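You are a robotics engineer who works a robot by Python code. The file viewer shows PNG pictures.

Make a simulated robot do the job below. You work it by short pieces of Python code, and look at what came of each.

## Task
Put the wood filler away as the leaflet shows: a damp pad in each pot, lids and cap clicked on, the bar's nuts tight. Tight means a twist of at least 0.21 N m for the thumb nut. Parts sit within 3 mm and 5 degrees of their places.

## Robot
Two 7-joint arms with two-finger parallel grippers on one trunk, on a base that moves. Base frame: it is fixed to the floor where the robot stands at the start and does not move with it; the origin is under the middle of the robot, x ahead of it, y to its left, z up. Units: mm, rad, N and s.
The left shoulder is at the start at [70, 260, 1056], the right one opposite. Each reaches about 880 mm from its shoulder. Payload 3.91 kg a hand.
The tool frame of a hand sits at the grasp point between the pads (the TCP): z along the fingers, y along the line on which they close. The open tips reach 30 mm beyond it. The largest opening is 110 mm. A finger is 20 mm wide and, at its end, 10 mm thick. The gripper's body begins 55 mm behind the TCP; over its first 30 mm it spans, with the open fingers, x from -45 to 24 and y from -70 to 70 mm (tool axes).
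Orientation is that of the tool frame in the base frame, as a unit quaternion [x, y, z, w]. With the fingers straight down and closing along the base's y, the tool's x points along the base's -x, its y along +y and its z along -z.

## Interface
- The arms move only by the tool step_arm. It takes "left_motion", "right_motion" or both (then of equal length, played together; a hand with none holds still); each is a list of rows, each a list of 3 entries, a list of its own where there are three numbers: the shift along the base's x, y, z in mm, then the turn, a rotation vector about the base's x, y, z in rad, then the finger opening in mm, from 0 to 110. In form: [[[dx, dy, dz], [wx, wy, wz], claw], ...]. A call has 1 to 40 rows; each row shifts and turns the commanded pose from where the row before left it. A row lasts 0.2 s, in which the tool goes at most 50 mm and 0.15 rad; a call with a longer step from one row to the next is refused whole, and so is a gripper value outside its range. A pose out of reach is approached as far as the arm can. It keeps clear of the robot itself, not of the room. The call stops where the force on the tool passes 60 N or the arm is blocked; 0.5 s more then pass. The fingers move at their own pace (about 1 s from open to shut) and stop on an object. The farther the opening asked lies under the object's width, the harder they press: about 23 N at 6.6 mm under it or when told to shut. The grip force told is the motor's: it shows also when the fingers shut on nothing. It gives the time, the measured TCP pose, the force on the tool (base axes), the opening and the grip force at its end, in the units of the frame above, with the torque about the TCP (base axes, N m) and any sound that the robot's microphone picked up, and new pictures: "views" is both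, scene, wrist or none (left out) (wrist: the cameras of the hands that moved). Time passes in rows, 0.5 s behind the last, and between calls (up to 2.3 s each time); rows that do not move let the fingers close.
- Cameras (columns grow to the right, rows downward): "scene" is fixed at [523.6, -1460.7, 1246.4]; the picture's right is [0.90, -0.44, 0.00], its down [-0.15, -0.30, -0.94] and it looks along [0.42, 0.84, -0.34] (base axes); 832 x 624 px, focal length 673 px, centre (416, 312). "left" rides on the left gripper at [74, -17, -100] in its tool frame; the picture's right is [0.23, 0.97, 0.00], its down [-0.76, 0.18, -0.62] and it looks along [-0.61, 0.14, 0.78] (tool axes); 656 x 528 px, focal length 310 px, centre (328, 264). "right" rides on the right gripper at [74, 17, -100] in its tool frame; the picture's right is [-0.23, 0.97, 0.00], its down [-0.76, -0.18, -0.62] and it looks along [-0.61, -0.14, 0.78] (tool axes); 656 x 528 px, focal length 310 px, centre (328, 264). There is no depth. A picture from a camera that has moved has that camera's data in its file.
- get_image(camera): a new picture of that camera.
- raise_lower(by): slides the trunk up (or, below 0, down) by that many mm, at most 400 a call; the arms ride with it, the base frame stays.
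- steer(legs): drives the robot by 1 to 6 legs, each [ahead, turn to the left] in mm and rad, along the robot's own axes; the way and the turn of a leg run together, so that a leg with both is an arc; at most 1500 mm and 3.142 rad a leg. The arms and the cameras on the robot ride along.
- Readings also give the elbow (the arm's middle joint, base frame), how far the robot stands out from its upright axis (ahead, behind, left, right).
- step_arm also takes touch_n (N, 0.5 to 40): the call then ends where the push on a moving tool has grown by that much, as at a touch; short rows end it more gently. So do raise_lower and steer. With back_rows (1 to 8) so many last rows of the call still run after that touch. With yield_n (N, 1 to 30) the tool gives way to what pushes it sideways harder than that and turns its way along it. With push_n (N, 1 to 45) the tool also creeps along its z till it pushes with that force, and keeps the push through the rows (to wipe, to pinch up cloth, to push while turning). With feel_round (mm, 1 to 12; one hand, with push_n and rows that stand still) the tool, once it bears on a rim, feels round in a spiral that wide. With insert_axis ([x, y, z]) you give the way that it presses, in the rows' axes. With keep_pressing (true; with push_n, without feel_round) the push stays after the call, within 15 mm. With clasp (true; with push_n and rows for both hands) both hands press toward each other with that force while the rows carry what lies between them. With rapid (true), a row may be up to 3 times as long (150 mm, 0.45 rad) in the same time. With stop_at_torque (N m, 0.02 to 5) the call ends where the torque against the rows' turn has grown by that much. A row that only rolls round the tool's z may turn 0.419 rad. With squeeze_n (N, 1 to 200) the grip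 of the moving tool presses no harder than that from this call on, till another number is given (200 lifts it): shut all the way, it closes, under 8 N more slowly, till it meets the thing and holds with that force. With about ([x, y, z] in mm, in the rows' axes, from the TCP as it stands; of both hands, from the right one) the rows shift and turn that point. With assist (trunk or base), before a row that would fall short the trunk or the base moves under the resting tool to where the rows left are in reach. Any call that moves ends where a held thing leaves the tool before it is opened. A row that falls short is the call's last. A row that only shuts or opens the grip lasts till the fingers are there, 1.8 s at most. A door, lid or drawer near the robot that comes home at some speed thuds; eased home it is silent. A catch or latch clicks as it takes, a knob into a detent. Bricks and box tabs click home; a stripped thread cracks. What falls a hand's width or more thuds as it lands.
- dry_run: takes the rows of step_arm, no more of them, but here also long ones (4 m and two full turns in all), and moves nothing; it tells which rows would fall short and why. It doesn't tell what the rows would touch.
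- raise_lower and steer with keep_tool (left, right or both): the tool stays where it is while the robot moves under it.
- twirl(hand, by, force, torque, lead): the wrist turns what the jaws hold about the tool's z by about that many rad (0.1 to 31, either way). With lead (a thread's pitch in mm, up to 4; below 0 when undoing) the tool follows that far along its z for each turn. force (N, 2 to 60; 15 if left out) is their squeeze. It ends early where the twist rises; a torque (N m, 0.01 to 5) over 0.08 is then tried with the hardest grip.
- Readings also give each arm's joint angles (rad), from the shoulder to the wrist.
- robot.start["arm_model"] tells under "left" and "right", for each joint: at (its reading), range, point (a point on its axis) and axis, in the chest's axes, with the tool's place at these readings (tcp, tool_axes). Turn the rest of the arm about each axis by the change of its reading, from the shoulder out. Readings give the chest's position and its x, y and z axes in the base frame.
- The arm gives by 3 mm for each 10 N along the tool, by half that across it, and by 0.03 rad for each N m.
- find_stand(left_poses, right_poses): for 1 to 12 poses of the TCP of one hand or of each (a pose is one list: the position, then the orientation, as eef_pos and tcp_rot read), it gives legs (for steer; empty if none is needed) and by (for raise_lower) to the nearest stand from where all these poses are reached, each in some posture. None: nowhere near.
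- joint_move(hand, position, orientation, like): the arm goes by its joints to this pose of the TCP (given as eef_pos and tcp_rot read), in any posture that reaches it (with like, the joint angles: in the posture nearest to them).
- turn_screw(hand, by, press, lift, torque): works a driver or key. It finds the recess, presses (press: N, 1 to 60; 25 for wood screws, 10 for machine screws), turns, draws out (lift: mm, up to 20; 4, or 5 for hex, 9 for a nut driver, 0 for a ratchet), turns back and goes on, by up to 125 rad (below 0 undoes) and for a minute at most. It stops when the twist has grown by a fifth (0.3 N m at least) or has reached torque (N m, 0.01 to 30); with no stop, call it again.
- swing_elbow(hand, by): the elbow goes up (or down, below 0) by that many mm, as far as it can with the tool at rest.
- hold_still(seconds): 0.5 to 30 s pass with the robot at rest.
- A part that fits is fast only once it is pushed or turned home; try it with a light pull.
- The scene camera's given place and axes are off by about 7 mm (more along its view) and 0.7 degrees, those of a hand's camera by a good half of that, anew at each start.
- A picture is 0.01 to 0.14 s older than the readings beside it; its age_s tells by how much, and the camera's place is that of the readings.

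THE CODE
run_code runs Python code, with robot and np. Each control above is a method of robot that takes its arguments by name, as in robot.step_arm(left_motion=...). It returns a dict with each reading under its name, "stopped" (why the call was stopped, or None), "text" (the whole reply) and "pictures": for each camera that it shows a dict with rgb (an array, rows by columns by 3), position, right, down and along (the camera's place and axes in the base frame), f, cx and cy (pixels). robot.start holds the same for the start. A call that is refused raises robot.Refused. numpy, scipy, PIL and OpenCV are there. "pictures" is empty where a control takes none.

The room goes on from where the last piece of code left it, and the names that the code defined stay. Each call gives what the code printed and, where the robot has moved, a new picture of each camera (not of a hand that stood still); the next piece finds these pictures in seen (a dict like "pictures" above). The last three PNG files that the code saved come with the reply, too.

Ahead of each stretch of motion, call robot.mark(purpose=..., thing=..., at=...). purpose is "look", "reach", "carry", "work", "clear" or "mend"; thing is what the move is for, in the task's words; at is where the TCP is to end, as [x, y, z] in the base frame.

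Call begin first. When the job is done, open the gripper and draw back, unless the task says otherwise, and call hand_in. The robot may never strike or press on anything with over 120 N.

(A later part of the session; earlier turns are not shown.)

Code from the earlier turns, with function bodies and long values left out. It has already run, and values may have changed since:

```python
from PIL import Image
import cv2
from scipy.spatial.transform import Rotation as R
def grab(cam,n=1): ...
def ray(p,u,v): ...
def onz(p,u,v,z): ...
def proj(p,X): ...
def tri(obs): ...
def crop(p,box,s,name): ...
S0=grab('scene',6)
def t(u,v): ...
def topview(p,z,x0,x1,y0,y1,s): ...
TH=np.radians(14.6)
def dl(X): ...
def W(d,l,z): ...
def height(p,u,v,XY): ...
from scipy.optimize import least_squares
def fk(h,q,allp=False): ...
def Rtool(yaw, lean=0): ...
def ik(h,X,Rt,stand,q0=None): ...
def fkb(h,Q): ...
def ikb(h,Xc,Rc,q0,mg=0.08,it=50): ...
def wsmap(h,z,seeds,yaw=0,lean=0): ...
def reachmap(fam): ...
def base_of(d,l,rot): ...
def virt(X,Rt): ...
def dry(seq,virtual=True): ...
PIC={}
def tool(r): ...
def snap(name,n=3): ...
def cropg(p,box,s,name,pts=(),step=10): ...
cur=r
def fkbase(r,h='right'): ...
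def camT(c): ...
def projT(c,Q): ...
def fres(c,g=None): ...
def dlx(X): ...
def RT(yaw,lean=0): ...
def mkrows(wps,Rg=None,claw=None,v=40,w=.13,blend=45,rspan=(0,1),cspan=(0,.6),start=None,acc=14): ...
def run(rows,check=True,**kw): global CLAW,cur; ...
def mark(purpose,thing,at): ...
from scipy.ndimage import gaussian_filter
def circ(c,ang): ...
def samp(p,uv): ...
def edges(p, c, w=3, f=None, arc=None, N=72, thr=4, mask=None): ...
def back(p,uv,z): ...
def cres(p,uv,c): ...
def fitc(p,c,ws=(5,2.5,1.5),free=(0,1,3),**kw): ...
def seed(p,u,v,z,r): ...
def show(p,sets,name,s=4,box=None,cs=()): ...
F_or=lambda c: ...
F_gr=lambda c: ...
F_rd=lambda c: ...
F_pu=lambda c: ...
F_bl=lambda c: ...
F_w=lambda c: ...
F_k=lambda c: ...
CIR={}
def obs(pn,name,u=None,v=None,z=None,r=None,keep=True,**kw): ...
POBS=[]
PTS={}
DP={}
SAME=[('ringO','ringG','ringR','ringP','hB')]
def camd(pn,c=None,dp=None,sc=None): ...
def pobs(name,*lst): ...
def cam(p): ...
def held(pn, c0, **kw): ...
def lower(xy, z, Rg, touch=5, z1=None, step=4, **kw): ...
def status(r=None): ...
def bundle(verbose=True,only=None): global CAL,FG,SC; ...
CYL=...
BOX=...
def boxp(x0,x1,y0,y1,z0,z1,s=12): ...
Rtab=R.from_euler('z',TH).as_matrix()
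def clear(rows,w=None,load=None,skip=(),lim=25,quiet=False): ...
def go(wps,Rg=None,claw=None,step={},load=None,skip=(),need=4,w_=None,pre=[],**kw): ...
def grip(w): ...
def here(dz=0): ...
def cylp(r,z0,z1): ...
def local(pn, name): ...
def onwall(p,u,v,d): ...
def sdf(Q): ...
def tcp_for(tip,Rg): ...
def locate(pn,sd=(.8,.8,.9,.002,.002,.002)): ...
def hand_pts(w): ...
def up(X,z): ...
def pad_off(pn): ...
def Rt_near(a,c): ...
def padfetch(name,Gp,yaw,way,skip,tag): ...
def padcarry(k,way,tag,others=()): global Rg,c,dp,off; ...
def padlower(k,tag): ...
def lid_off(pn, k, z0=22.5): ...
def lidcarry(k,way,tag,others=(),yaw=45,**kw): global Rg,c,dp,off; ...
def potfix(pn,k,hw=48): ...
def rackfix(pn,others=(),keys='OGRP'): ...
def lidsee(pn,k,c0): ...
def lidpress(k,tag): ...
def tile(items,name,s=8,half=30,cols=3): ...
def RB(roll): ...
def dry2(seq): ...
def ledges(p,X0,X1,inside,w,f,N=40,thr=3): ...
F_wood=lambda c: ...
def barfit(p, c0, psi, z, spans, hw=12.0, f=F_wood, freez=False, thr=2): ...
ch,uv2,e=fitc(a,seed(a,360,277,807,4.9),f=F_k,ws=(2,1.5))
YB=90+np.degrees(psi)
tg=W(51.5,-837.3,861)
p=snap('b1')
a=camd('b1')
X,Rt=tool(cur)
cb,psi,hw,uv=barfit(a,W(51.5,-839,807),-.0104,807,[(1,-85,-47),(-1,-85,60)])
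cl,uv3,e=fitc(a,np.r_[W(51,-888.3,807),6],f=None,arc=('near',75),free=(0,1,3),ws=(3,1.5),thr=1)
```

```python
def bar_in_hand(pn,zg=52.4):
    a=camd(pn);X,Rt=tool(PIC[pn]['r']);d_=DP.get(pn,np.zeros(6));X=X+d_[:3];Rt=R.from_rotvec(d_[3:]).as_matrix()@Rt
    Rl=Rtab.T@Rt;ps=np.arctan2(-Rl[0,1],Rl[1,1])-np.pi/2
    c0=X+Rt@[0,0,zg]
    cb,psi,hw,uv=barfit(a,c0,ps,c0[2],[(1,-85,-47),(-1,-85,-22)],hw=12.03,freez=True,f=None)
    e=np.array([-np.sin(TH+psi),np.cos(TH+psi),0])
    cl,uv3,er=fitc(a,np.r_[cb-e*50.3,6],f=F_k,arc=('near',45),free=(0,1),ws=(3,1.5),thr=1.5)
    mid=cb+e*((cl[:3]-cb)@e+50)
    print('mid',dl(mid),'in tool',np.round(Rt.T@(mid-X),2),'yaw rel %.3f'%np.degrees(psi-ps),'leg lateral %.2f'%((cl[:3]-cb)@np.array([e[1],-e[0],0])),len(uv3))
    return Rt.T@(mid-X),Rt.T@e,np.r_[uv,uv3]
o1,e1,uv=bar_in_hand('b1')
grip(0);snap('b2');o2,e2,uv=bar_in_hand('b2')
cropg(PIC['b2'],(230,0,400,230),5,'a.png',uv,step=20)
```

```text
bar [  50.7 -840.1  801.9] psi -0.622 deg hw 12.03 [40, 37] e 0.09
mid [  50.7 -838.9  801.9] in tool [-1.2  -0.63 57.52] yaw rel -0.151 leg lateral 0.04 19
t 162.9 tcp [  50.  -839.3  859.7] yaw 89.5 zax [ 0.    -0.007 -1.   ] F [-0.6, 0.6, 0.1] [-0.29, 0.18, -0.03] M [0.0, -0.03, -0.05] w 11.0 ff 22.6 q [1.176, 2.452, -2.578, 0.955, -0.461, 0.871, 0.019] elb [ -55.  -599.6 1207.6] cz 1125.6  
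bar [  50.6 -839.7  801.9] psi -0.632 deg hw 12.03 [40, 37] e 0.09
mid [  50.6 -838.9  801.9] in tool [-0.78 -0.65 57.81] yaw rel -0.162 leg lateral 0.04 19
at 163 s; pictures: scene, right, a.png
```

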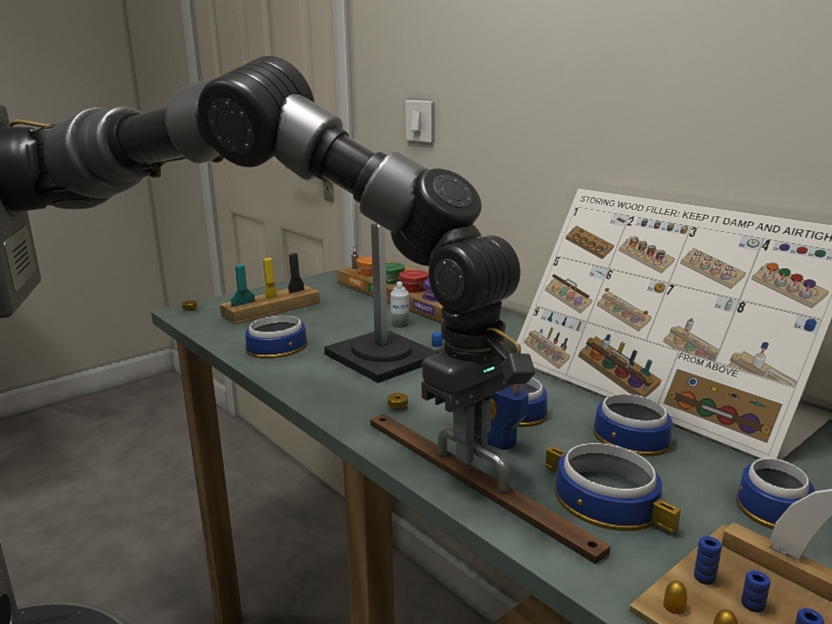

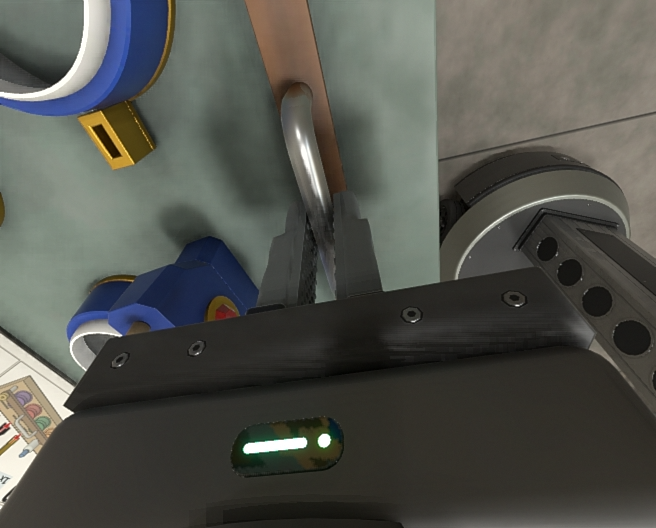

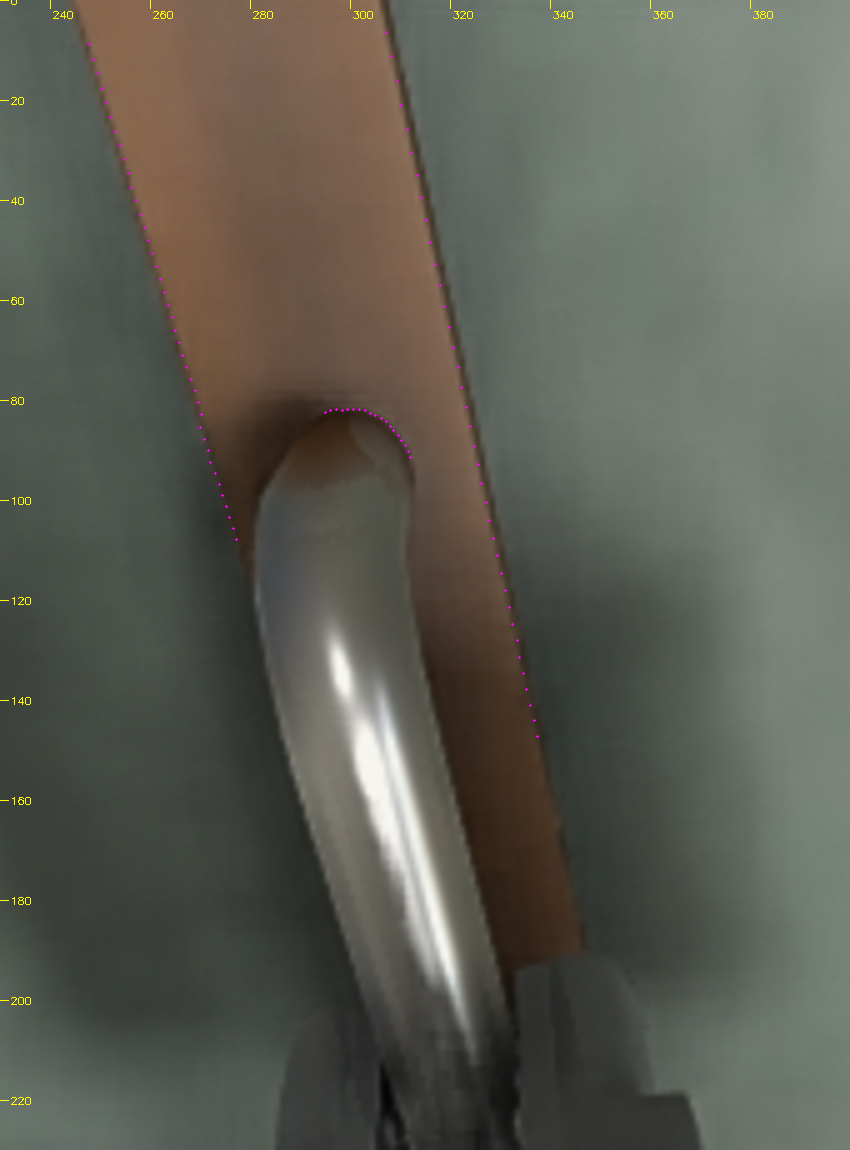

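```python
def bar_in_hand(pn,zg=52.6):
    a=camd(pn);X,Rt=tool(PIC[pn]['r']);d_=DP.get(pn,np.zeros(6));X=X+d_[:3];Rt=R.from_rotvec(d_[3:]).as_matrix()@Rt
    Rl=Rtab.T@Rt;ps=np.arctan2(-Rl[0,1],Rl[1,1])-np.pi/2
    c0=X+Rt@[0,0,zg]
    cb,psi,hw,uv=barfit(a,c0,ps,c0[2],[(1,-85,-47),(-1,-85,-22)],hw=11.7,f=None)
    e=np.array([-np.sin(TH+psi),np.cos(TH+psi),0])
    cl,uv3,er=fitc(a,np.r_[cb-e*50.3,5.85],f=F_k,arc=('near',45),free=(0,1),ws=(3,1.5),thr=1.5)
    mid=cb+e*((cl[:3]-cb)@e+50.1)
    print('mid',dl(mid),'in tool',np.round(Rt.T@(mid-X),2),'yaw rel %.3f'%np.degrees(psi-ps),'leg lateral %.2f'%((cl[:3]-cb)@np.array([e[1],-e[0],0])),len(uv3))
    return Rt.T@(mid-X),Rt.T@e,np.r_[uv,uv3]
o2,e2,uv=bar_in_hand('b2')
SL,SR=PTS['studLtip'],PTS['studRtip'];SM=(SL+SR)/2;dd=dlx(SL)-dlx(SR);PSI=np.arctan2(-dd[0],dd[1]);print('rack psi',np.degrees(PSI),dl(SM))
BAR=boxp(-181,181,-12,12,52,63,10)
Rg=RT(90+np.degrees(PSI)+.1);tgt=(SM-Rg@o2)*[1,1,0]
mark('carry','bar',tgt+[0,0,922])
go([W(45,-835,1000),W(130,-790,1040),W(235,-735,1040),W(320,-650,1025),W(345,-540,1005),tgt+[0,0,990],tgt+[0,0,954]],Rg,load=BAR,w_=12,v=32,acc=9,blend=50)
p=snap('b3')
```

```text
bar [  50.  -839.7  807.1] psi -0.625 deg hw 11.65 [39, 37] e 0.09
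mid [  50.  -839.6  807.1] in tool [-0.09 -0.03 52.6 ] yaw rel -0.155 leg lateral 0.07 19
rack psi -0.6125912787398718 [ 420.3 -276.6  881.8]
clear {('body', 'hand'): -1, ('body', 'switch'): 24, ('load', 'studL'): 9, ('load', 'studR'): 9} q end [-0.33  2.11 -0.57  1.2  -0.81  0.8   1.02] elb [ 168.6 -316.3 1288.3]
Traceback (most recent call last):
  File "code69", line 17, in <module>
    go([W(45,-835,1000),W(130,-790,1040),W(235,-735,1040),W(320,-650,1025),W(345,-540,1005),tgt+[0,0,990],tgt+[0,0,954]],Rg,load=BAR,w_=12,v=32,acc=9,blend=50)
    ~~^^^^^^^^^^^^^^^^^^^^^^^^^^^^^^^^^^^^^^^^^^^^^^^^^^^^^^^^^^^^^^^^^^^^^^^^^^^^^^^^^^^^^^^^^^^^^^^^^^^^^^^^^^^^^^^^^^^^^^^^^^^^^^^^^^^^^^^^^^^^^^^^^^^^^^^^^
  File "code26", line 84, in go
    if clear(rows,w=w_,load=load,skip=skip)<need: raise RuntimeError('too near')
                                                  ^^^^^^^^^^^^^^^^^^^^^^^^^^^^^^
RuntimeError: too near
at 163 s; pictures: none, as the robot has not moved
```

```python
BOX['hand']=(120,162,-832,-718,885)
CYL.update(peg1=(133,-753,6,920),peg2=(138,-778,6,931),peg3=(142,-803,6,923),peg4=(146,-827,6,914))
go([W(45,-835,1000),W(130,-790,1040),W(235,-735,1040),W(320,-650,1025),W(345,-540,1005),tgt+[0,0,990],tgt+[0,0,954]],Rg,load=BAR,w_=12,v=32,acc=9,blend=50)
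p=snap('b3')
```

```text
clear {('body', 'peg2'): 25, ('body', 'peg3'): 16, ('body', 'peg4'): 18, ('body', 'switch'): 24, ('load', 'studL'): 9, ('load', 'studR'): 9} q end [-0.33  2.11 -0.57  1.2  -0.81  0.8   1.02] elb [ 168.6 -316.3 1288.3]
t 169.8 tcp [ 421.9 -276.4  954.3] yaw 89.5 zax [-0.001  0.004 -1.   ] F [0.7, 0.7, -1.9]  M [-0.01, 0.02, -0.01] w 11.0 ff 22.7 q [-0.323, 2.08, -0.501, 1.152, -0.925, 0.777, 0.935] elb [ 172.3 -320.2 1278.5] cz 1123.2
at 170 s; pictures: scene, right
```

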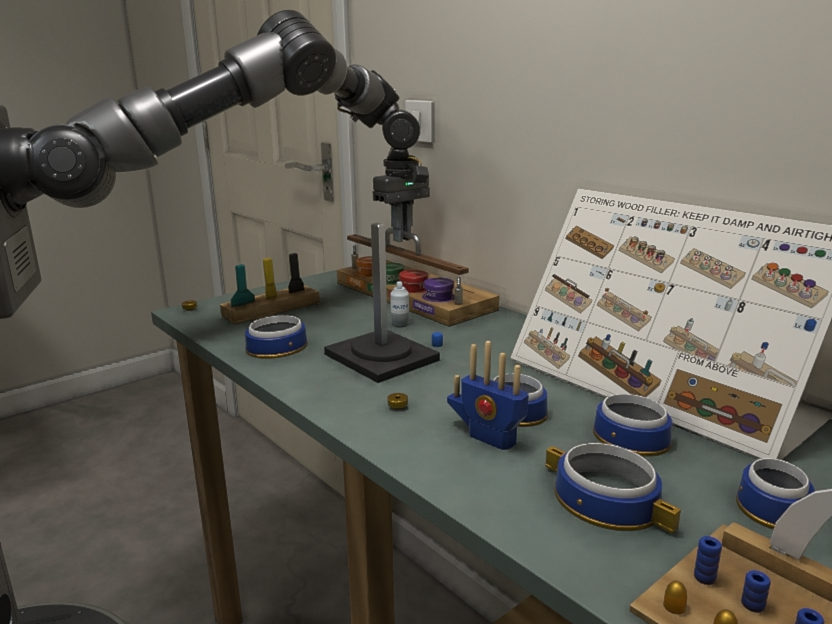

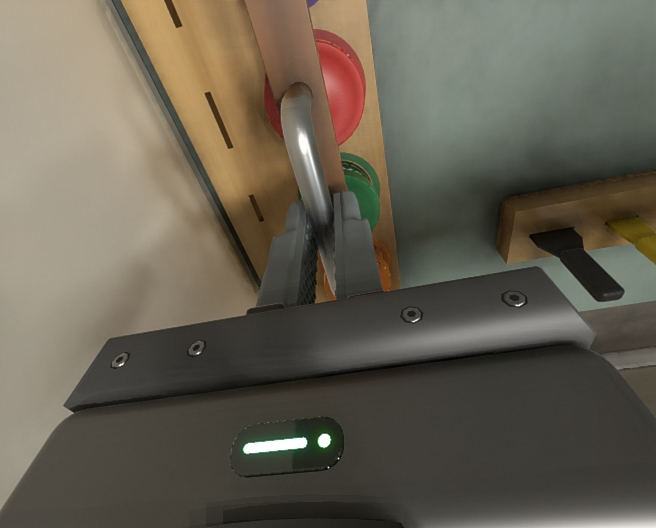

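```python
ZR=829.4
def rect(p,c,hl,hd_,z,s=5,psi=None):
    psi=PSI if psi is None else psi
    e=np.array([-np.sin(TH+psi),np.cos(TH+psi),0]);n=np.array([e[1],-e[0],0])
    a_=np.arange(-hl,hl+.01,1/s);b_=np.arange(-hd_,hd_+.01,1/s)
    G_=up(c,z)+a_[None,:,None]*e+b_[:,None,None]*n;uv=proj(p,G_)
    return samp(p,uv),G_,uv
SLOT={'slot1':(490.7,-240,11),'slot2':(490,-315,16),'slot3':(489.3,-390,23)}
def slotsee(pn,name,add=True):
    d,l,h=SLOT[name];a=camd(pn);im,G_,uv=rect(a,W(d,l,ZR),h+7,7,ZR)
    if uv[...,0].min()<0 or uv[...,1].min()<0 or uv[...,0].max()>655: return
    g=im[...,0];bg=np.median(np.r_[g[:8].ravel(),g[-8:].ravel()]);wt=np.clip((bg*.85-g)/(bg*.85-np.percentile(g,4)+1e-6),0,1)
    if max(wt[:5].mean(),wt[-5:].mean(),wt[:,:5].mean(),wt[:,-5:].mean())>.03 or g.min()>bg*.6: return
    m=g<(bg+np.percentile(g,4))/2;C=G_[m].mean(0);L=m.any(0).sum()/5;wd=m.sum()/25/L
    if add: POBS[:]=[o for o in POBS if o[:2]!=(pn,name)];POBS.append((pn,name,proj(a,C)));PTS.setdefault(name,C)
    return np.round([*dl(C)[:2],L,wd],1)
for pn in ('g4','g5','r4','r5','o4','o5','d3','ec','fc','fd','lgc','lrc','lrd','loc','p1','b3'):
    print(pn,[slotsee(pn,k) for k in SLOT])
SAME[0]=SAME[0]+('slot1','slot2','slot3')
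```

```text
g4 [None, array([ 489.7, -312.5,   37.8,    4. ]), None]
g5 [None, array([ 489.7, -312.5,   37.8,    4. ]), None]
r4 [None, None, array([ 488.8, -392.5,   51.8,    4. ])]
r5 [None, None, array([ 488.8, -392.5,   51.6,    4. ])]
o4 [array([ 490.5, -242.5,   26. ,    4. ]), None, None]
o5 [array([ 490.4, -242.4,   26. ,    4. ]), None, None]
d3 [array([ 490.6, -242.5,   25.8,    4. ]), None, None]
ec [None, array([ 489.7, -312.5,   37.8,    4. ]), None]
fc [None, None, array([ 488.7, -392.4,   51.8,    4. ])]
fd [None, None, array([ 488.8, -392.4,   51.8,    4. ])]
lgc [None, array([ 489.7, -312.5,   38. ,    4. ]), None]
lrc [None, None, array([ 488.8, -392.3,   51.8,    4. ])]
lrd [None, None, array([ 488.7, -392.3,   51.6,    4. ])]
loc [array([ 490.5, -242.5,   26. ,    4. ]), None, None]
p1 [None, None, None]
b3 [array([ 490. , -241.8,   25.8,    4.3]), array([ 489.1, -312.6,   37.8,    4.2]), None]
at 170 s; pictures: none, as the robot has not moved
```

```python
POBS[:]=[o for o in POBS if o[0]!='b3']
bundle(only=['studLtip','studRtip','slot1','slot2','slot3','ringO','ringG','ringR','ringP','hB'])
SL,SR=PTS['studLtip'],PTS['studRtip'];SM=(SL+SR)/2
rp=np.array([dlx(x[:3]) for x in (SL,CIR['ringO'],CIR['ringG'],CIR['ringR'],CIR['ringP'],SR)]);print('psi rings/studs',np.degrees(-np.polyfit(rp[:,1],rp[:,0],1)[0]),'slots',np.degrees(-np.polyfit(*np.array([dlx(PTS[k])[[1,0]] for k in SLOT]).T,1)[0]))
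PSI=np.radians(-.63);EA=np.array([-np.sin(TH+PSI),np.cos(TH+PSI),0]);NA=np.array([EA[1],-EA[0],0]);ZR=CIR['ringG'][2]
def bar_fix(pn):
    DP[pn]=np.zeros(6);a=camd(pn);pts_=[]
    for k in ('slot1','slot2'):
        SLOT[k]=(*dlx(PTS[k])[:2],SLOT[k][2]);print(k,slotsee(pn,k));pts_+=[(PTS[k],o[2]) for o in POBS if o[:2]==(pn,k)]
    ef=ledges(a,up(SM,ZR)-NA*38-EA*70,up(SM,ZR)-NA*38+EA*110,up(SM,ZR),6,F_wood)
    eb=ledges(a,up(SM,ZR)+NA*97-EA*90,up(SM,ZR)+NA*97+EA*70,up(SM,ZR),8,F_wood)
    er=edges(a,CIR['ringR'],3,f=F_rd,arc=('near',60),mask=lambda q:q[0]>318);eg=edges(a,CIR['ringG'],3,f=F_gr,arc=('near',60),mask=lambda q:q[0]>343)
    sd=np.array([1,1,1,.0015,.0015,.002])
    def f(x):
        p=camd(pn,dp=x[:6]);r_=[x[:6]/sd]+[(proj(p,Q)-uv)/.25 for Q,uv in pts_]
        for uv,o in ((ef,x[6]),(eb,x[7])):
            X,sc=back(p,uv,ZR);r_.append(((X-SM)@NA-o)/sc/.4)
        return np.concatenate(r_+[cres(p,er,CIR['ringR'])/.4,cres(p,eg,CIR['ringG'])/.4])
    s=least_squares(f,np.r_[np.zeros(6),-38,97],x_scale=np.r_[sd,1,1],loss='soft_l1');DP[pn]=s.x[:6]
    print('dp',np.round(np.r_[Rtab.T@s.x[:3],Rtab.T@s.x[3:6]*1e3,s.x[6:]],2),'cost',round(s.cost,1),len(ef),len(eb),len(er),len(eg))
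    o,e,uv=bar_in_hand(pn);X,Rt=tool(PIC[pn]['r']);X=X+DP[pn][:3];Rt=R.from_rotvec(DP[pn][3:]).as_matrix()@Rt
    hl=X+Rt@(o+[0,0,10]+e*168);hr=X+Rt@(o+[0,0,10]-e*168)
    print('left hole - stud',np.round(Rtab.T@(hl-SL),2),'right',np.round(Rtab.T@(hr-SR),2))
    cropg(a,(100,0,420,300),4,'a.png',np.r_[ef,eb,er,eg,uv],step=20)
    return hl,hr
hl,hr=bar_fix('b3')
Sx=grab('scene',6);S=camd('S');cropg(Sx,(340,222,480,302),10,'b.png',[proj(S,q) for q in (hl,hr,SL,SR,hr+[0,0,10],hl+[0,0,10])])
```

```text
cost 187.4 CAL [ 1.2013  1.7161 -6.6462 -0.0001 -0.0027  0.003 ] SC [-4.656  1.796  1.138  0.005  0.008 -0.004]
  hB [ 491.4 -162.4  829.4] r 17.82 sd [0.3 0.3 0.6 0.1]
  ringG [ 420.6 -239.3  829.6] r 33.26 sd [0.2 0.2 0.6 0. ]
  ringO [ 421.5 -164.2  829.5] r 33.50 sd [0.2 0.3 0.6 0.1]
  ringP [ 419.1 -389.2  829.6] r 33.40 sd [0.3 0.2 0.6 0. ]
  ringR [ 419.9 -314.2  829.6] r 33.34 sd [0.2 0.2 0.6 0. ]
  slot1 [ 490.4 -242.4  829.6] sd [0.4 0.3 0.6]
  slot2 [ 489.6 -312.5  829.6] sd [0.4 0.3 0.6]
  slot3 [ 488.7 -392.4  829.6] sd [0.4 0.3 0.6]
  studLtip [ 422.1 -108.5  881.8] sd [0.4 0.4 0.7]
  studRtip [ 418.5 -444.6  881.8] sd [0.4 0.2 0.7]
{}
psi rings/studs -0.6153136507676006 slots -0.6598019780491078
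slot1 [ 489.9 -241.9   25.8    4.3]
slot2 [ 489.  -312.8   37.8    4.1]
dp [  0.55   0.61   0.1   -2.88   0.5   -0.52 -40.08  95.89] cost 7.4 38 40 14 11
bar [ 422.2 -275.7  901.8] psi -0.862 deg hw 11.97 [39, 28] e 0.19
mid [ 422.2 -275.7  901.8] in tool [-0.01  0.15 52.6 ] yaw rel -0.291 leg lateral 0.38 19
left hole - stud [ 2.56  0.85 10.04] right [1.1  0.99 9.98]
at 170 s; pictures: a.png, b.png
```

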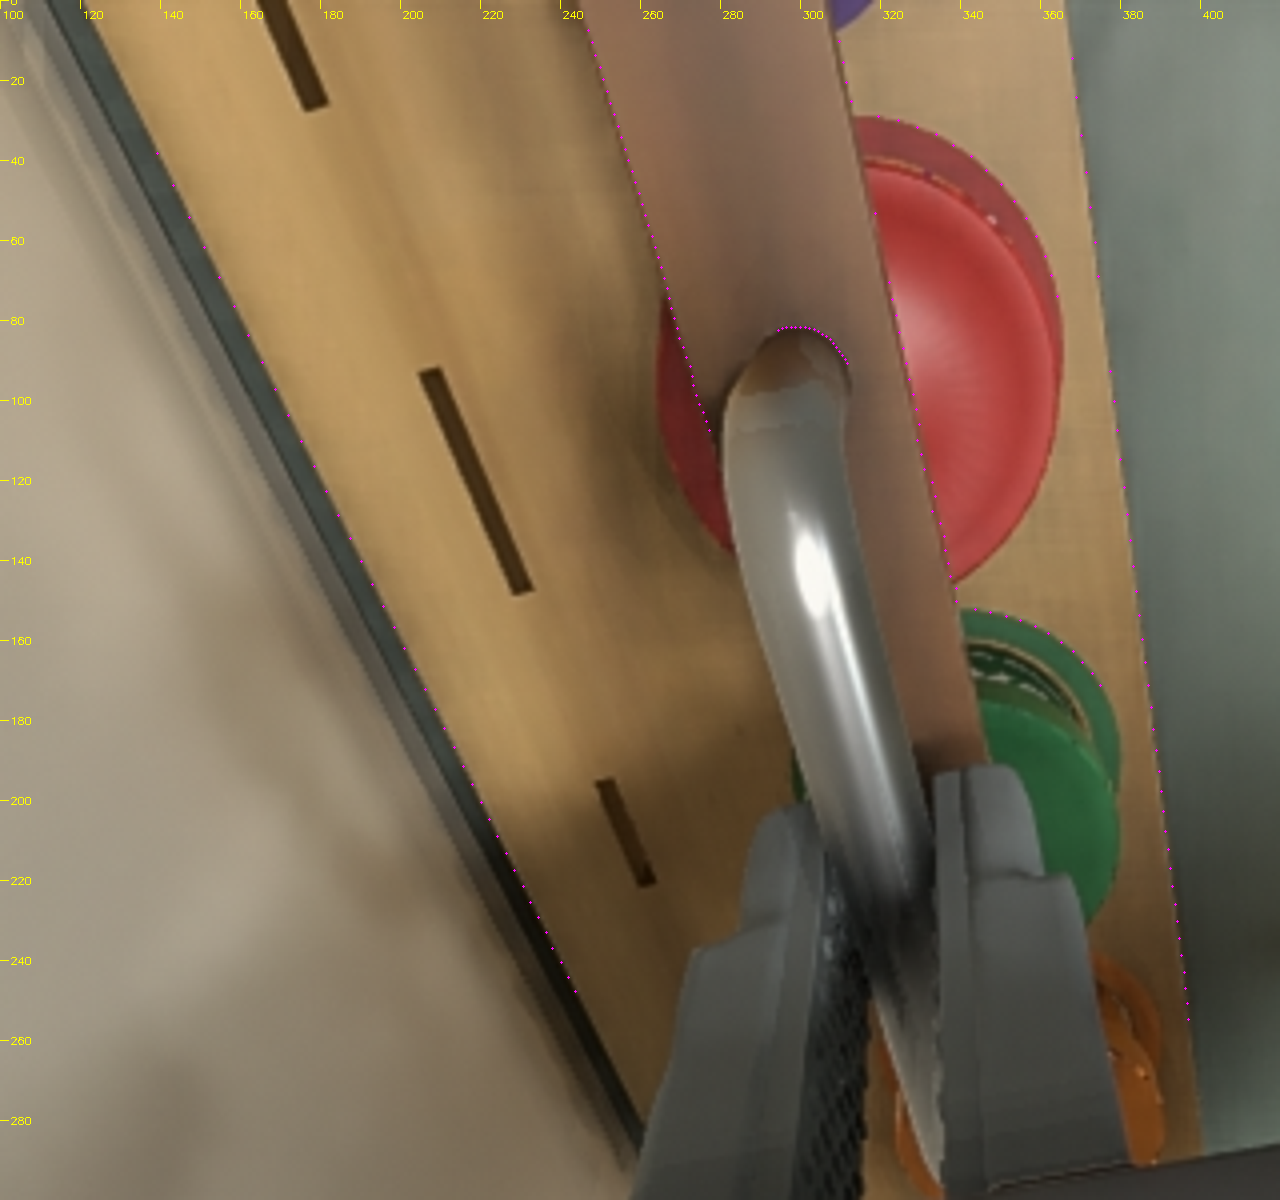

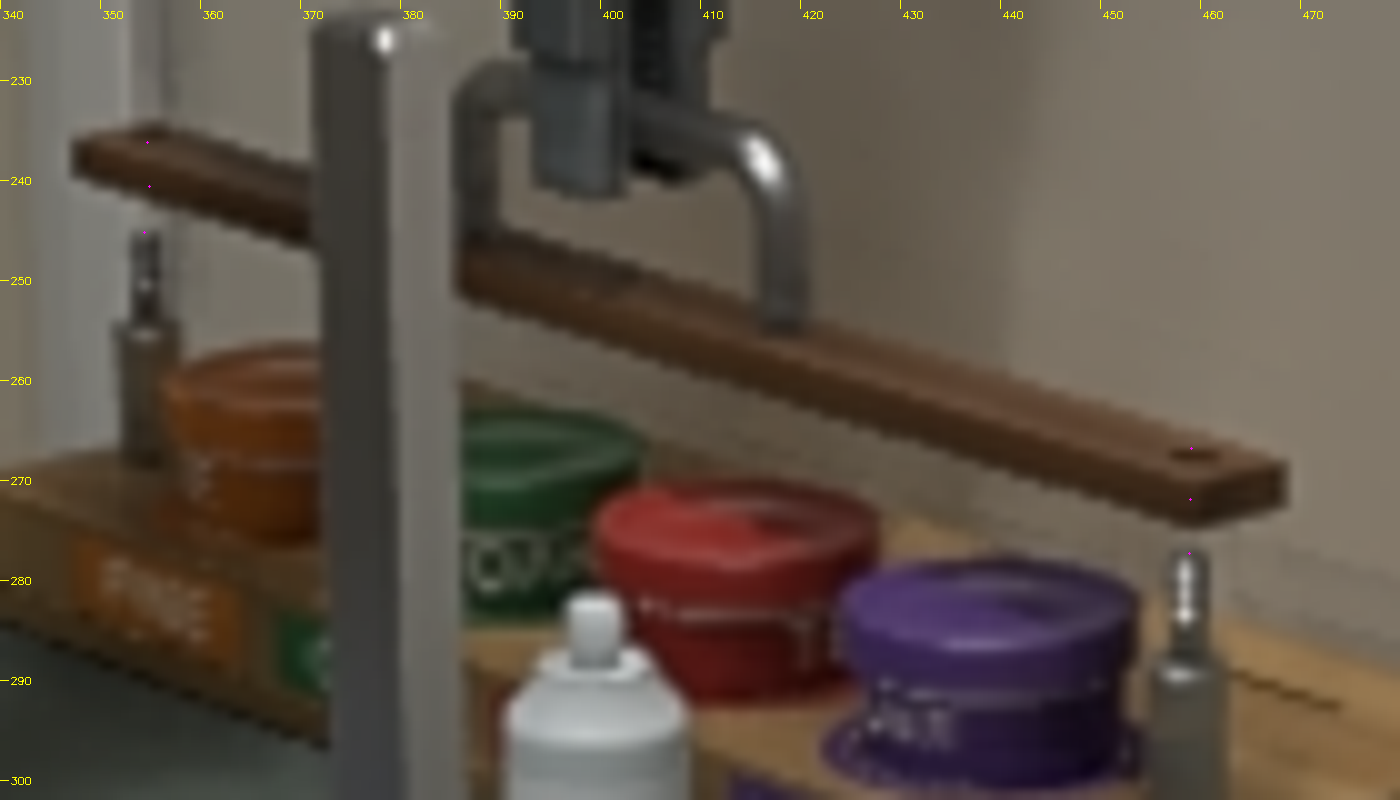

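```python
for pn in ('b2','b3'):
    im=PIC[pn]['avg'];out=[]
    for v in (10,30,50,65):
        row=gaussian_filter(im[v-1:v+2].mean(0),(.6,0));g=np.linalg.norm(np.diff(row,axis=0),axis=1)
        u0=int(247+(v-5)*.29);j=u0-4+np.argmax(g[u0-4:u0+5]);uL=j+1+.5*(g[j-1]-g[j+1])/(g[j-1]-2*g[j]+g[j+1])
        u0=int(307+(v-5)*.215);lum=row.mean(1);j=u0-3+np.argmin(lum[u0-3:u0+5]);uR=j+.5+.5*(lum[j-1]-lum[j+1])/(lum[j-1]-2*lum[j]+lum[j+1])
        out.append((round(uL,2),round(uR,2)))
    print(pn,[(float(a_),float(b_)) for a_,b_ in out])
X,Rt=tool(cur);Xt=X+DP['b3'][:3];Rtt=R.from_rotvec(DP['b3'][3:]).as_matrix()@Rt
for o_,e_ in ((o2,e2),):
    print(np.round(Rtab.T@(Xt+Rtt@(o_+[0,0,10]+e_*168)-SL),2),np.round(Rtab.T@(Xt+Rtt@(o_+[0,0,10]-e_*168)-SR),2))
```

```text
b2 [(248.04, 309.28), (254.17, 313.45), (260.32, 317.65), (264.96, 320.76)]
b3 [(248.08, 308.69), (254.13, 313.85), (260.09, 319.93), (265.1, 320.69)]
[ 2.35  0.92 11.5 ] [1.68 1.07 8.52]
at 170 s; pictures: none, as the robot has not moved
```

```python
ew=Rtt@e2;ax=np.cross(ew,EA);dR=R.from_rotvec(ax).as_matrix()
Rn=dR@Rtt;Xn=SM-Rn@(o2+[0,0,10]);Rg=dR@Rt;tgt=Xn-DP['b3'][:3];print(np.round(Rtab.T@ax,4),dl(tgt))
lower(tgt,916,Rg,touch=4,z1=948,step=2.5)
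p=snap('b4');Sx=grab('scene',4);cropg(Sx,(340,232,480,312),10,'b.png')
```

```text
[-0.0087  0.0001  0.0017] [ 419.9 -276.8  944.3]
t 173.4 tcp [ 419.2 -276.   924.3] yaw 89.5 zax [ 0.004 -0.005 -1.   ] F [-0.4, -0.3, 0.7]  M [-0.01, -0.01, 0.0] w 11.0 ff 23.2 q [-0.332, 2.032, -0.483, 1.18, -0.906, 0.7, 0.956] elb [ 178.5 -325.5 1262.4] cz 1123.2 STOP stopped in row 16 (right hand): the force on the tool changed by as much as was asked; the commanded pose now lies on the row's line, as far along as the tool g
at 173 s; pictures: scene, right, b.png
```

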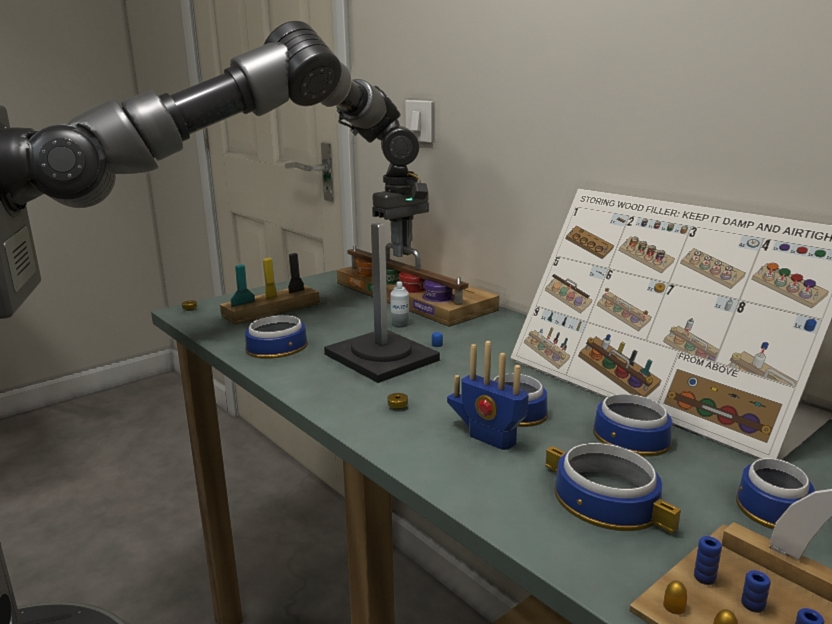

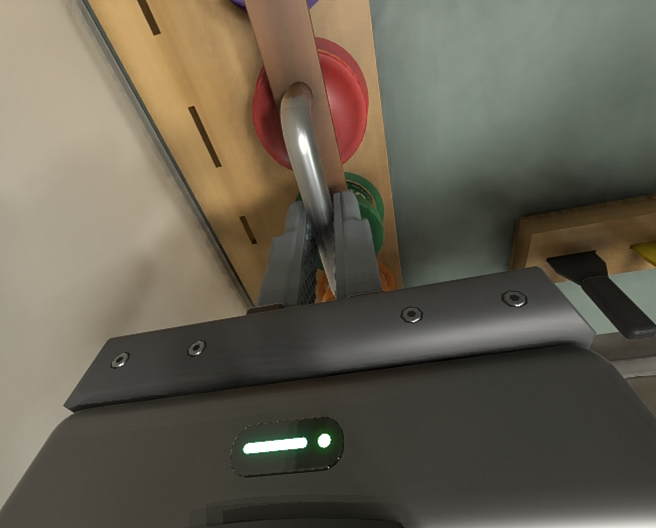

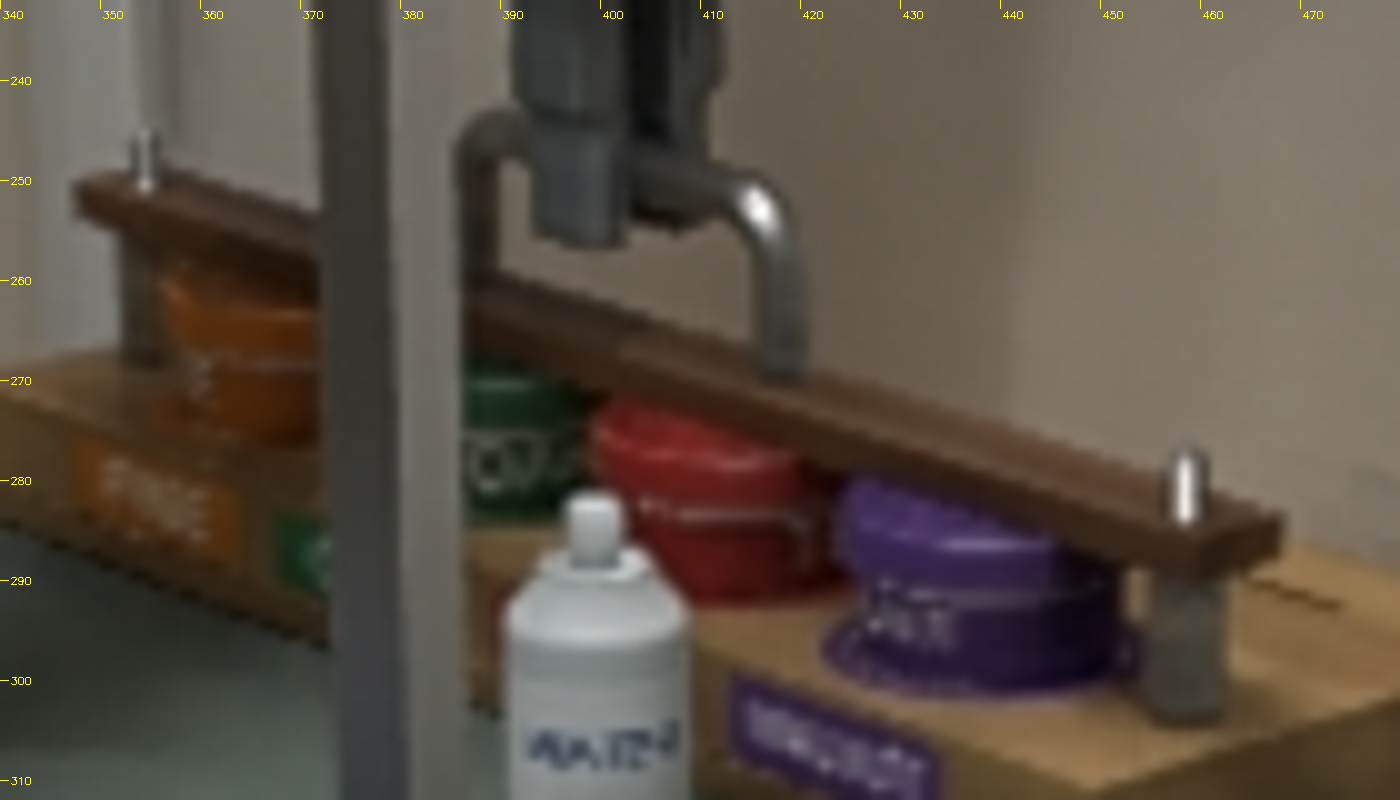

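```python
def nutshape(pn,c,z=None):
    a=camd(pn);z=c[2] if z is None else z
    uv=edges(a,np.r_[c[:2],z,14.8],5,f=F_bl if False else (lambda k:k[...,0]-k[...,2]),arc=('far',100),N=240)
    X,sc=back(a,uv,z);return a,uv,X
def nutfit(pn,c0,z,freez=False,R0=14.5):
    a=camd(pn);best=None
    fy=lambda k:k[...,0]-k[...,2]
    uv=edges(a,np.r_[c0[:2],z,R0+.3],5,f=fy,arc=('far',85),N=240)
    def res(x):
        X,sc=back(a,uv,z);v=X[:,:2]-x[:2];an=np.arctan2(v[:,1],v[:,0])-TH-x[3];an=(an+np.pi/12)%(np.pi/6)-np.pi/12
        return (np.linalg.norm(v,axis=1)*np.cos(an)-x[2])/sc
    for ph in np.radians([0,10,20]):
        s=least_squares(res,np.r_[c0[:2],R0,ph],loss='cauchy',f_scale=.3,x_scale=[1,1,1,.05])
        if best is None or s.cost<best.cost: best=s
    x=best.x;print(pn,'nut',dl([*x[:2],z]),'apothem %.2f flat normal %.1f deg'%(x[2],np.degrees(x[3])%30),'e %.2f'%np.median(np.abs(best.fun)),len(uv));return x,uv
xa,ua=nutfit('d1',CIR['nutA'],812.5);xb,ub=nutfit('lo0',CIR['nutB'],812.5);xb2,ub2=nutfit('loa',CIR['nutB'],812.5)
def tile(items,name,s=8,half=30,cols=3):
    ims=[]
    for it in items:
        pn,(u,v)=it[0],it[1];pts_=it[2] if len(it)>2 else ()
        box=(int(u)-half,int(v)-half,int(u)+half,int(v)+half);cropg(PIC[pn],box,s,name,pts_);im=np.array(Image.open(name));cv2.putText(im,pn,(30,im.shape[0]-8),0,.6,(0,255,255),1);ims.append(im)
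    while len(ims)%cols: ims.append(np.zeros_like(ims[0]))
    Image.fromarray(np.vstack([np.hstack(ims[i:i+cols]) for i in range(0,len(ims),cols)])).save(name)
tile([('d1',(469,138),ua),('loa',(82,193),ub2),('r4',(45,42))],'a.png',s=5,half=50)
a=camd('p5');zz=np.arange(860,882,.05);v=np.r_[(a['position']-SR)[:2],0];v/=np.linalg.norm(v)
pr=np.mean([samp(a,proj(a,np.array([up(SR+3.9*R.from_euler('z',t_).apply(v),z) for z in zz]))).mean(1) for t_ in (-.8,-.6,.4,.6)],0)
pr=pr-gaussian_filter(pr,30);m=(zz>871)&(zz<879.5);F=np.abs(np.fft.rfft(pr[m]*np.hanning(m.sum()),4096));fr=np.fft.rfftfreq(4096,.05);k=(fr>.4)&(fr<1.6);print('thread period',1/fr[k][np.argmax(F[k])])
cropg(S0,(380,385,415,415),20,'b.png')
```

```text
d1 nut [ 60.2 -36.9 812.5] apothem 14.23 flat normal 19.2 deg e 0.03 114
lo0 nut [ 103.9 -642.   812.5] apothem 14.33 flat normal 25.6 deg e 0.04 114
loa nut [ 103.9 -642.   812.5] apothem 14.41 flat normal 25.6 deg e 0.04 114
thread period 2.0686868686868687
at 173 s; pictures: a.png, b.png
```

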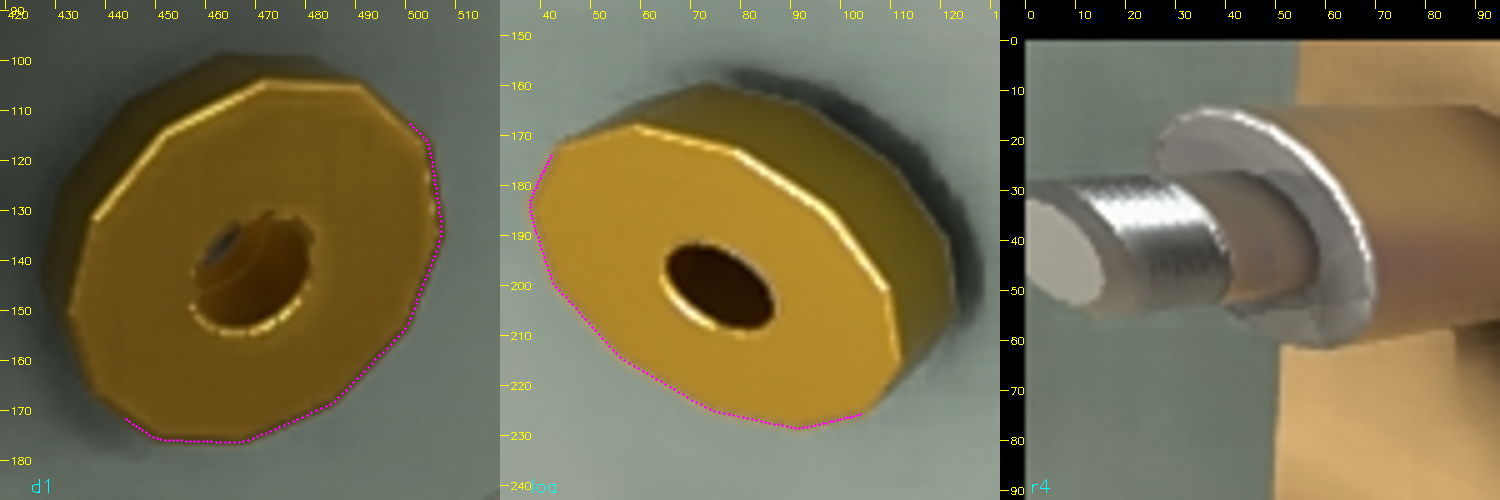

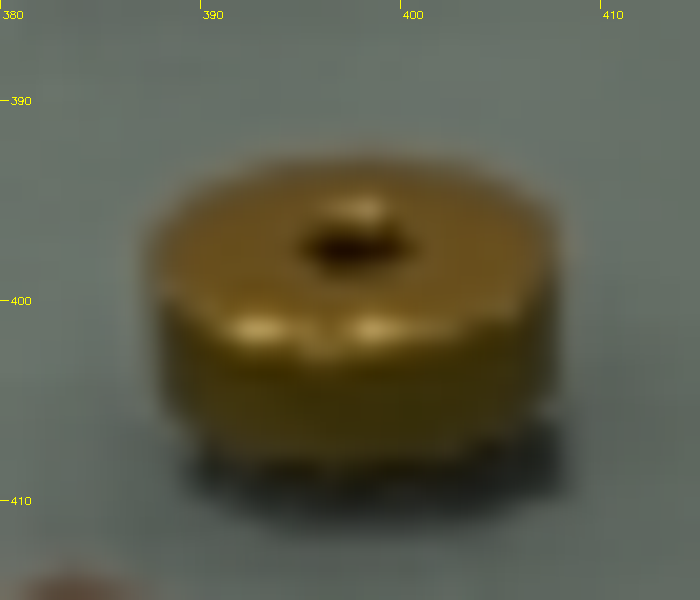

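```python
BOX['bar']=(406,435,-458,-95,872);BOX['handle']=(413,428,-333,-220,913)
nA=W(60.2,-36.9,812.5)
mark('clear','bar',here(45));grip(44)
mark('reach','thumb nut',up(nA,833))
go([here(50),W(230,-110,970),up(nA,930),up(nA,862)],RT(109.2),rspan=(.15,.8),skip=['handle'],v=38,blend=45)
snap('na0');xa,ua=nutfit('na0',nA,812.5);cA,uv=obs('na0','nutA',f=F_k,keep=False)
```

```text
t 174.2 tcp [ 419.4 -276.1  924. ] yaw 89.5 zax [ 0.001 -0.004 -1.   ] F [0.2, 0.6, -0.5] [0.13, -0.21, 0.1] M [-0.03, 0.01, 0.01] w 43.9 ff 0.1 q [-0.34, 2.032, -0.48, 1.175, -0.904, 0.705, 0.956] elb [ 177.  -328.  1261.2] cz 1123.2  
clear {} q end [-0.78  2.37  0.3   2.39 -0.75 -0.04  2.04] elb [ 158.3 -163.2 1300.2]
t 177.8 tcp [ 61.  -37.6 861.9] yaw 109.2 zax [ 0.004 -0.004 -1.   ] F [0.1, 0.9, -0.1]  M [-0.02, 0.01, -0.01] w 43.9 ff 0.0 q [-0.796, 2.351, 0.33, 2.389, -0.784, -0.038, 2.037] elb [ 161.7 -166.8 1292.8] cz 1122.8  
na0 nut [ 59.4 -36.2 812.5] apothem 14.55 flat normal 19.4 deg e 0.08 114
na0 nutA [ 59.4 -36.3 812.9] r 4.30 n 59 e 0.22
at 178 s; pictures: scene, right
```

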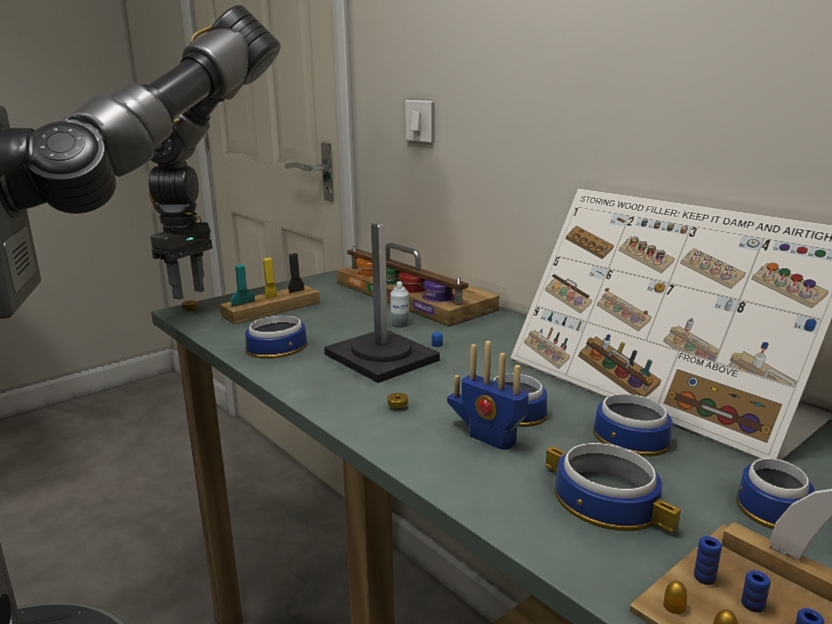

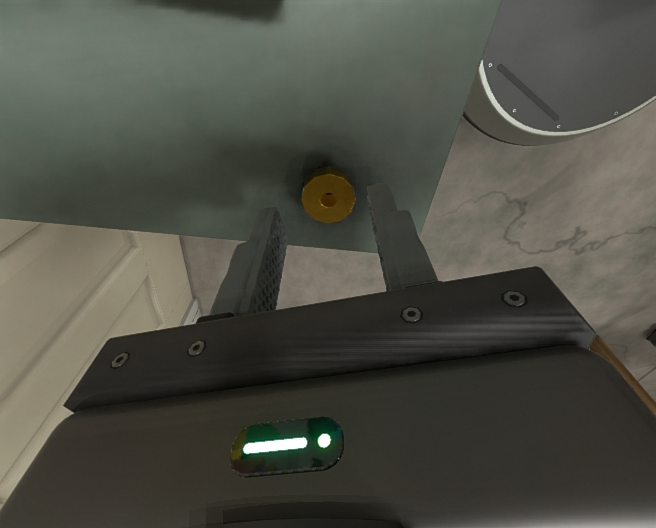

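```python
def nut_off(pn,z0=20.5):
    a=camd(pn);X,Rt=tool(PIC[pn]['r']);X=X+DP.get(pn,np.zeros(6))[:3]
    c,uv,e=fitc(a,np.r_[X+Rt@[0,0,z0],4.3],f=None,ws=(6,3,1.5),free=(0,1,3))
    o=Rt.T@(c[:3]-X);print('nut hole in tool',np.round(o,2),'r %.2f e %.2f'%(c[3],e),len(uv));return o,uv
go([up(xa,833)],RT(109.3),v=15,need=-1);snap('na1')
x1,u1=nutfit('na1',xa,812.5);X,Rt=tool(cur);print('before closing',np.round(Rt.T@(up(x1,812.5)-X),2))
grip(0);snap('na2');off,uv=nut_off('na2',X[2]-812.7)
NUT=cylp(15,20,37);Rg=RT(130);tgt=(SL-Rg@(off+[0,0,16]))*[1,1,0]
mark('carry','thumb nut',tgt+[0,0,918])
go([here(110),W(330,-70,955),tgt+[0,0,950],tgt+[0,0,932]],Rg,load=NUT,w_=29,rspan=(.2,.9),v=38)
snap('na3');cropg(PIC['na3'],(200,60,460,320),4,'a.png',step=20)
```

```text
clear {} q end [-0.89  2.35  0.34  2.37 -0.75 -0.11  2.02] elb [ 168.5 -151.1 1272.1]
t 178.9 tcp [ 58.3 -35.7 832.9] yaw 109.1 zax [-0.003  0.003 -1.   ] F [-0.3, -0.4, -0.2]  M [0.04, -0.02, 0.02] w 43.9 ff 0.1 q [-0.895, 2.347, 0.335, 2.363, -0.745, -0.112, 2.016] elb [ 169.5 -153.3 1269.8] cz 1122.8  
na1 nut [ 58.5 -35.4 812.5] apothem 14.55 flat normal 19.7 deg e 0.06 114
before closing [-0.22 -0.37 20.4 ]
t 180.0 tcp [ 59.5 -36.6 832.2] yaw 109.1 zax [-0.003  0.006 -1.   ] F [0.3, 0.3, -0.2] [-0.11, 0.02, 0.02] M [-0.02, 0.0, -0.01] w 27.2 ff 23.4 q [-0.894, 2.346, 0.335, 2.361, -0.745, -0.11, 2.012] elb [ 169.5 -153.3 1269.8] cz 1122.8  
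nut hole in tool [-1.24 -0.67 20.21] r 3.35 e 0.34 51
clear {('fing', 'studL'): 20, ('load', 'studL'): 14, ('load', 'bar'): 23} q end [-0.8   2.23 -0.07  1.09 -0.81  0.82  0.55] elb [ 184.5 -208.1 1261.2]
t 183.5 tcp [ 421.7 -108.9  933.7] yaw 130.3 zax [ 0.003 -0.007 -1.   ] F [0.8, 0.5, -0.5]  M [0.01, 0.01, -0.03] w 27.2 ff 22.6 q [-0.803, 2.236, -0.077, 1.089, -0.812, 0.817, 0.55] elb [ 181.7 -207.2 1264.5] cz 1123.4
at 184 s; pictures: scene, right, a.png
```

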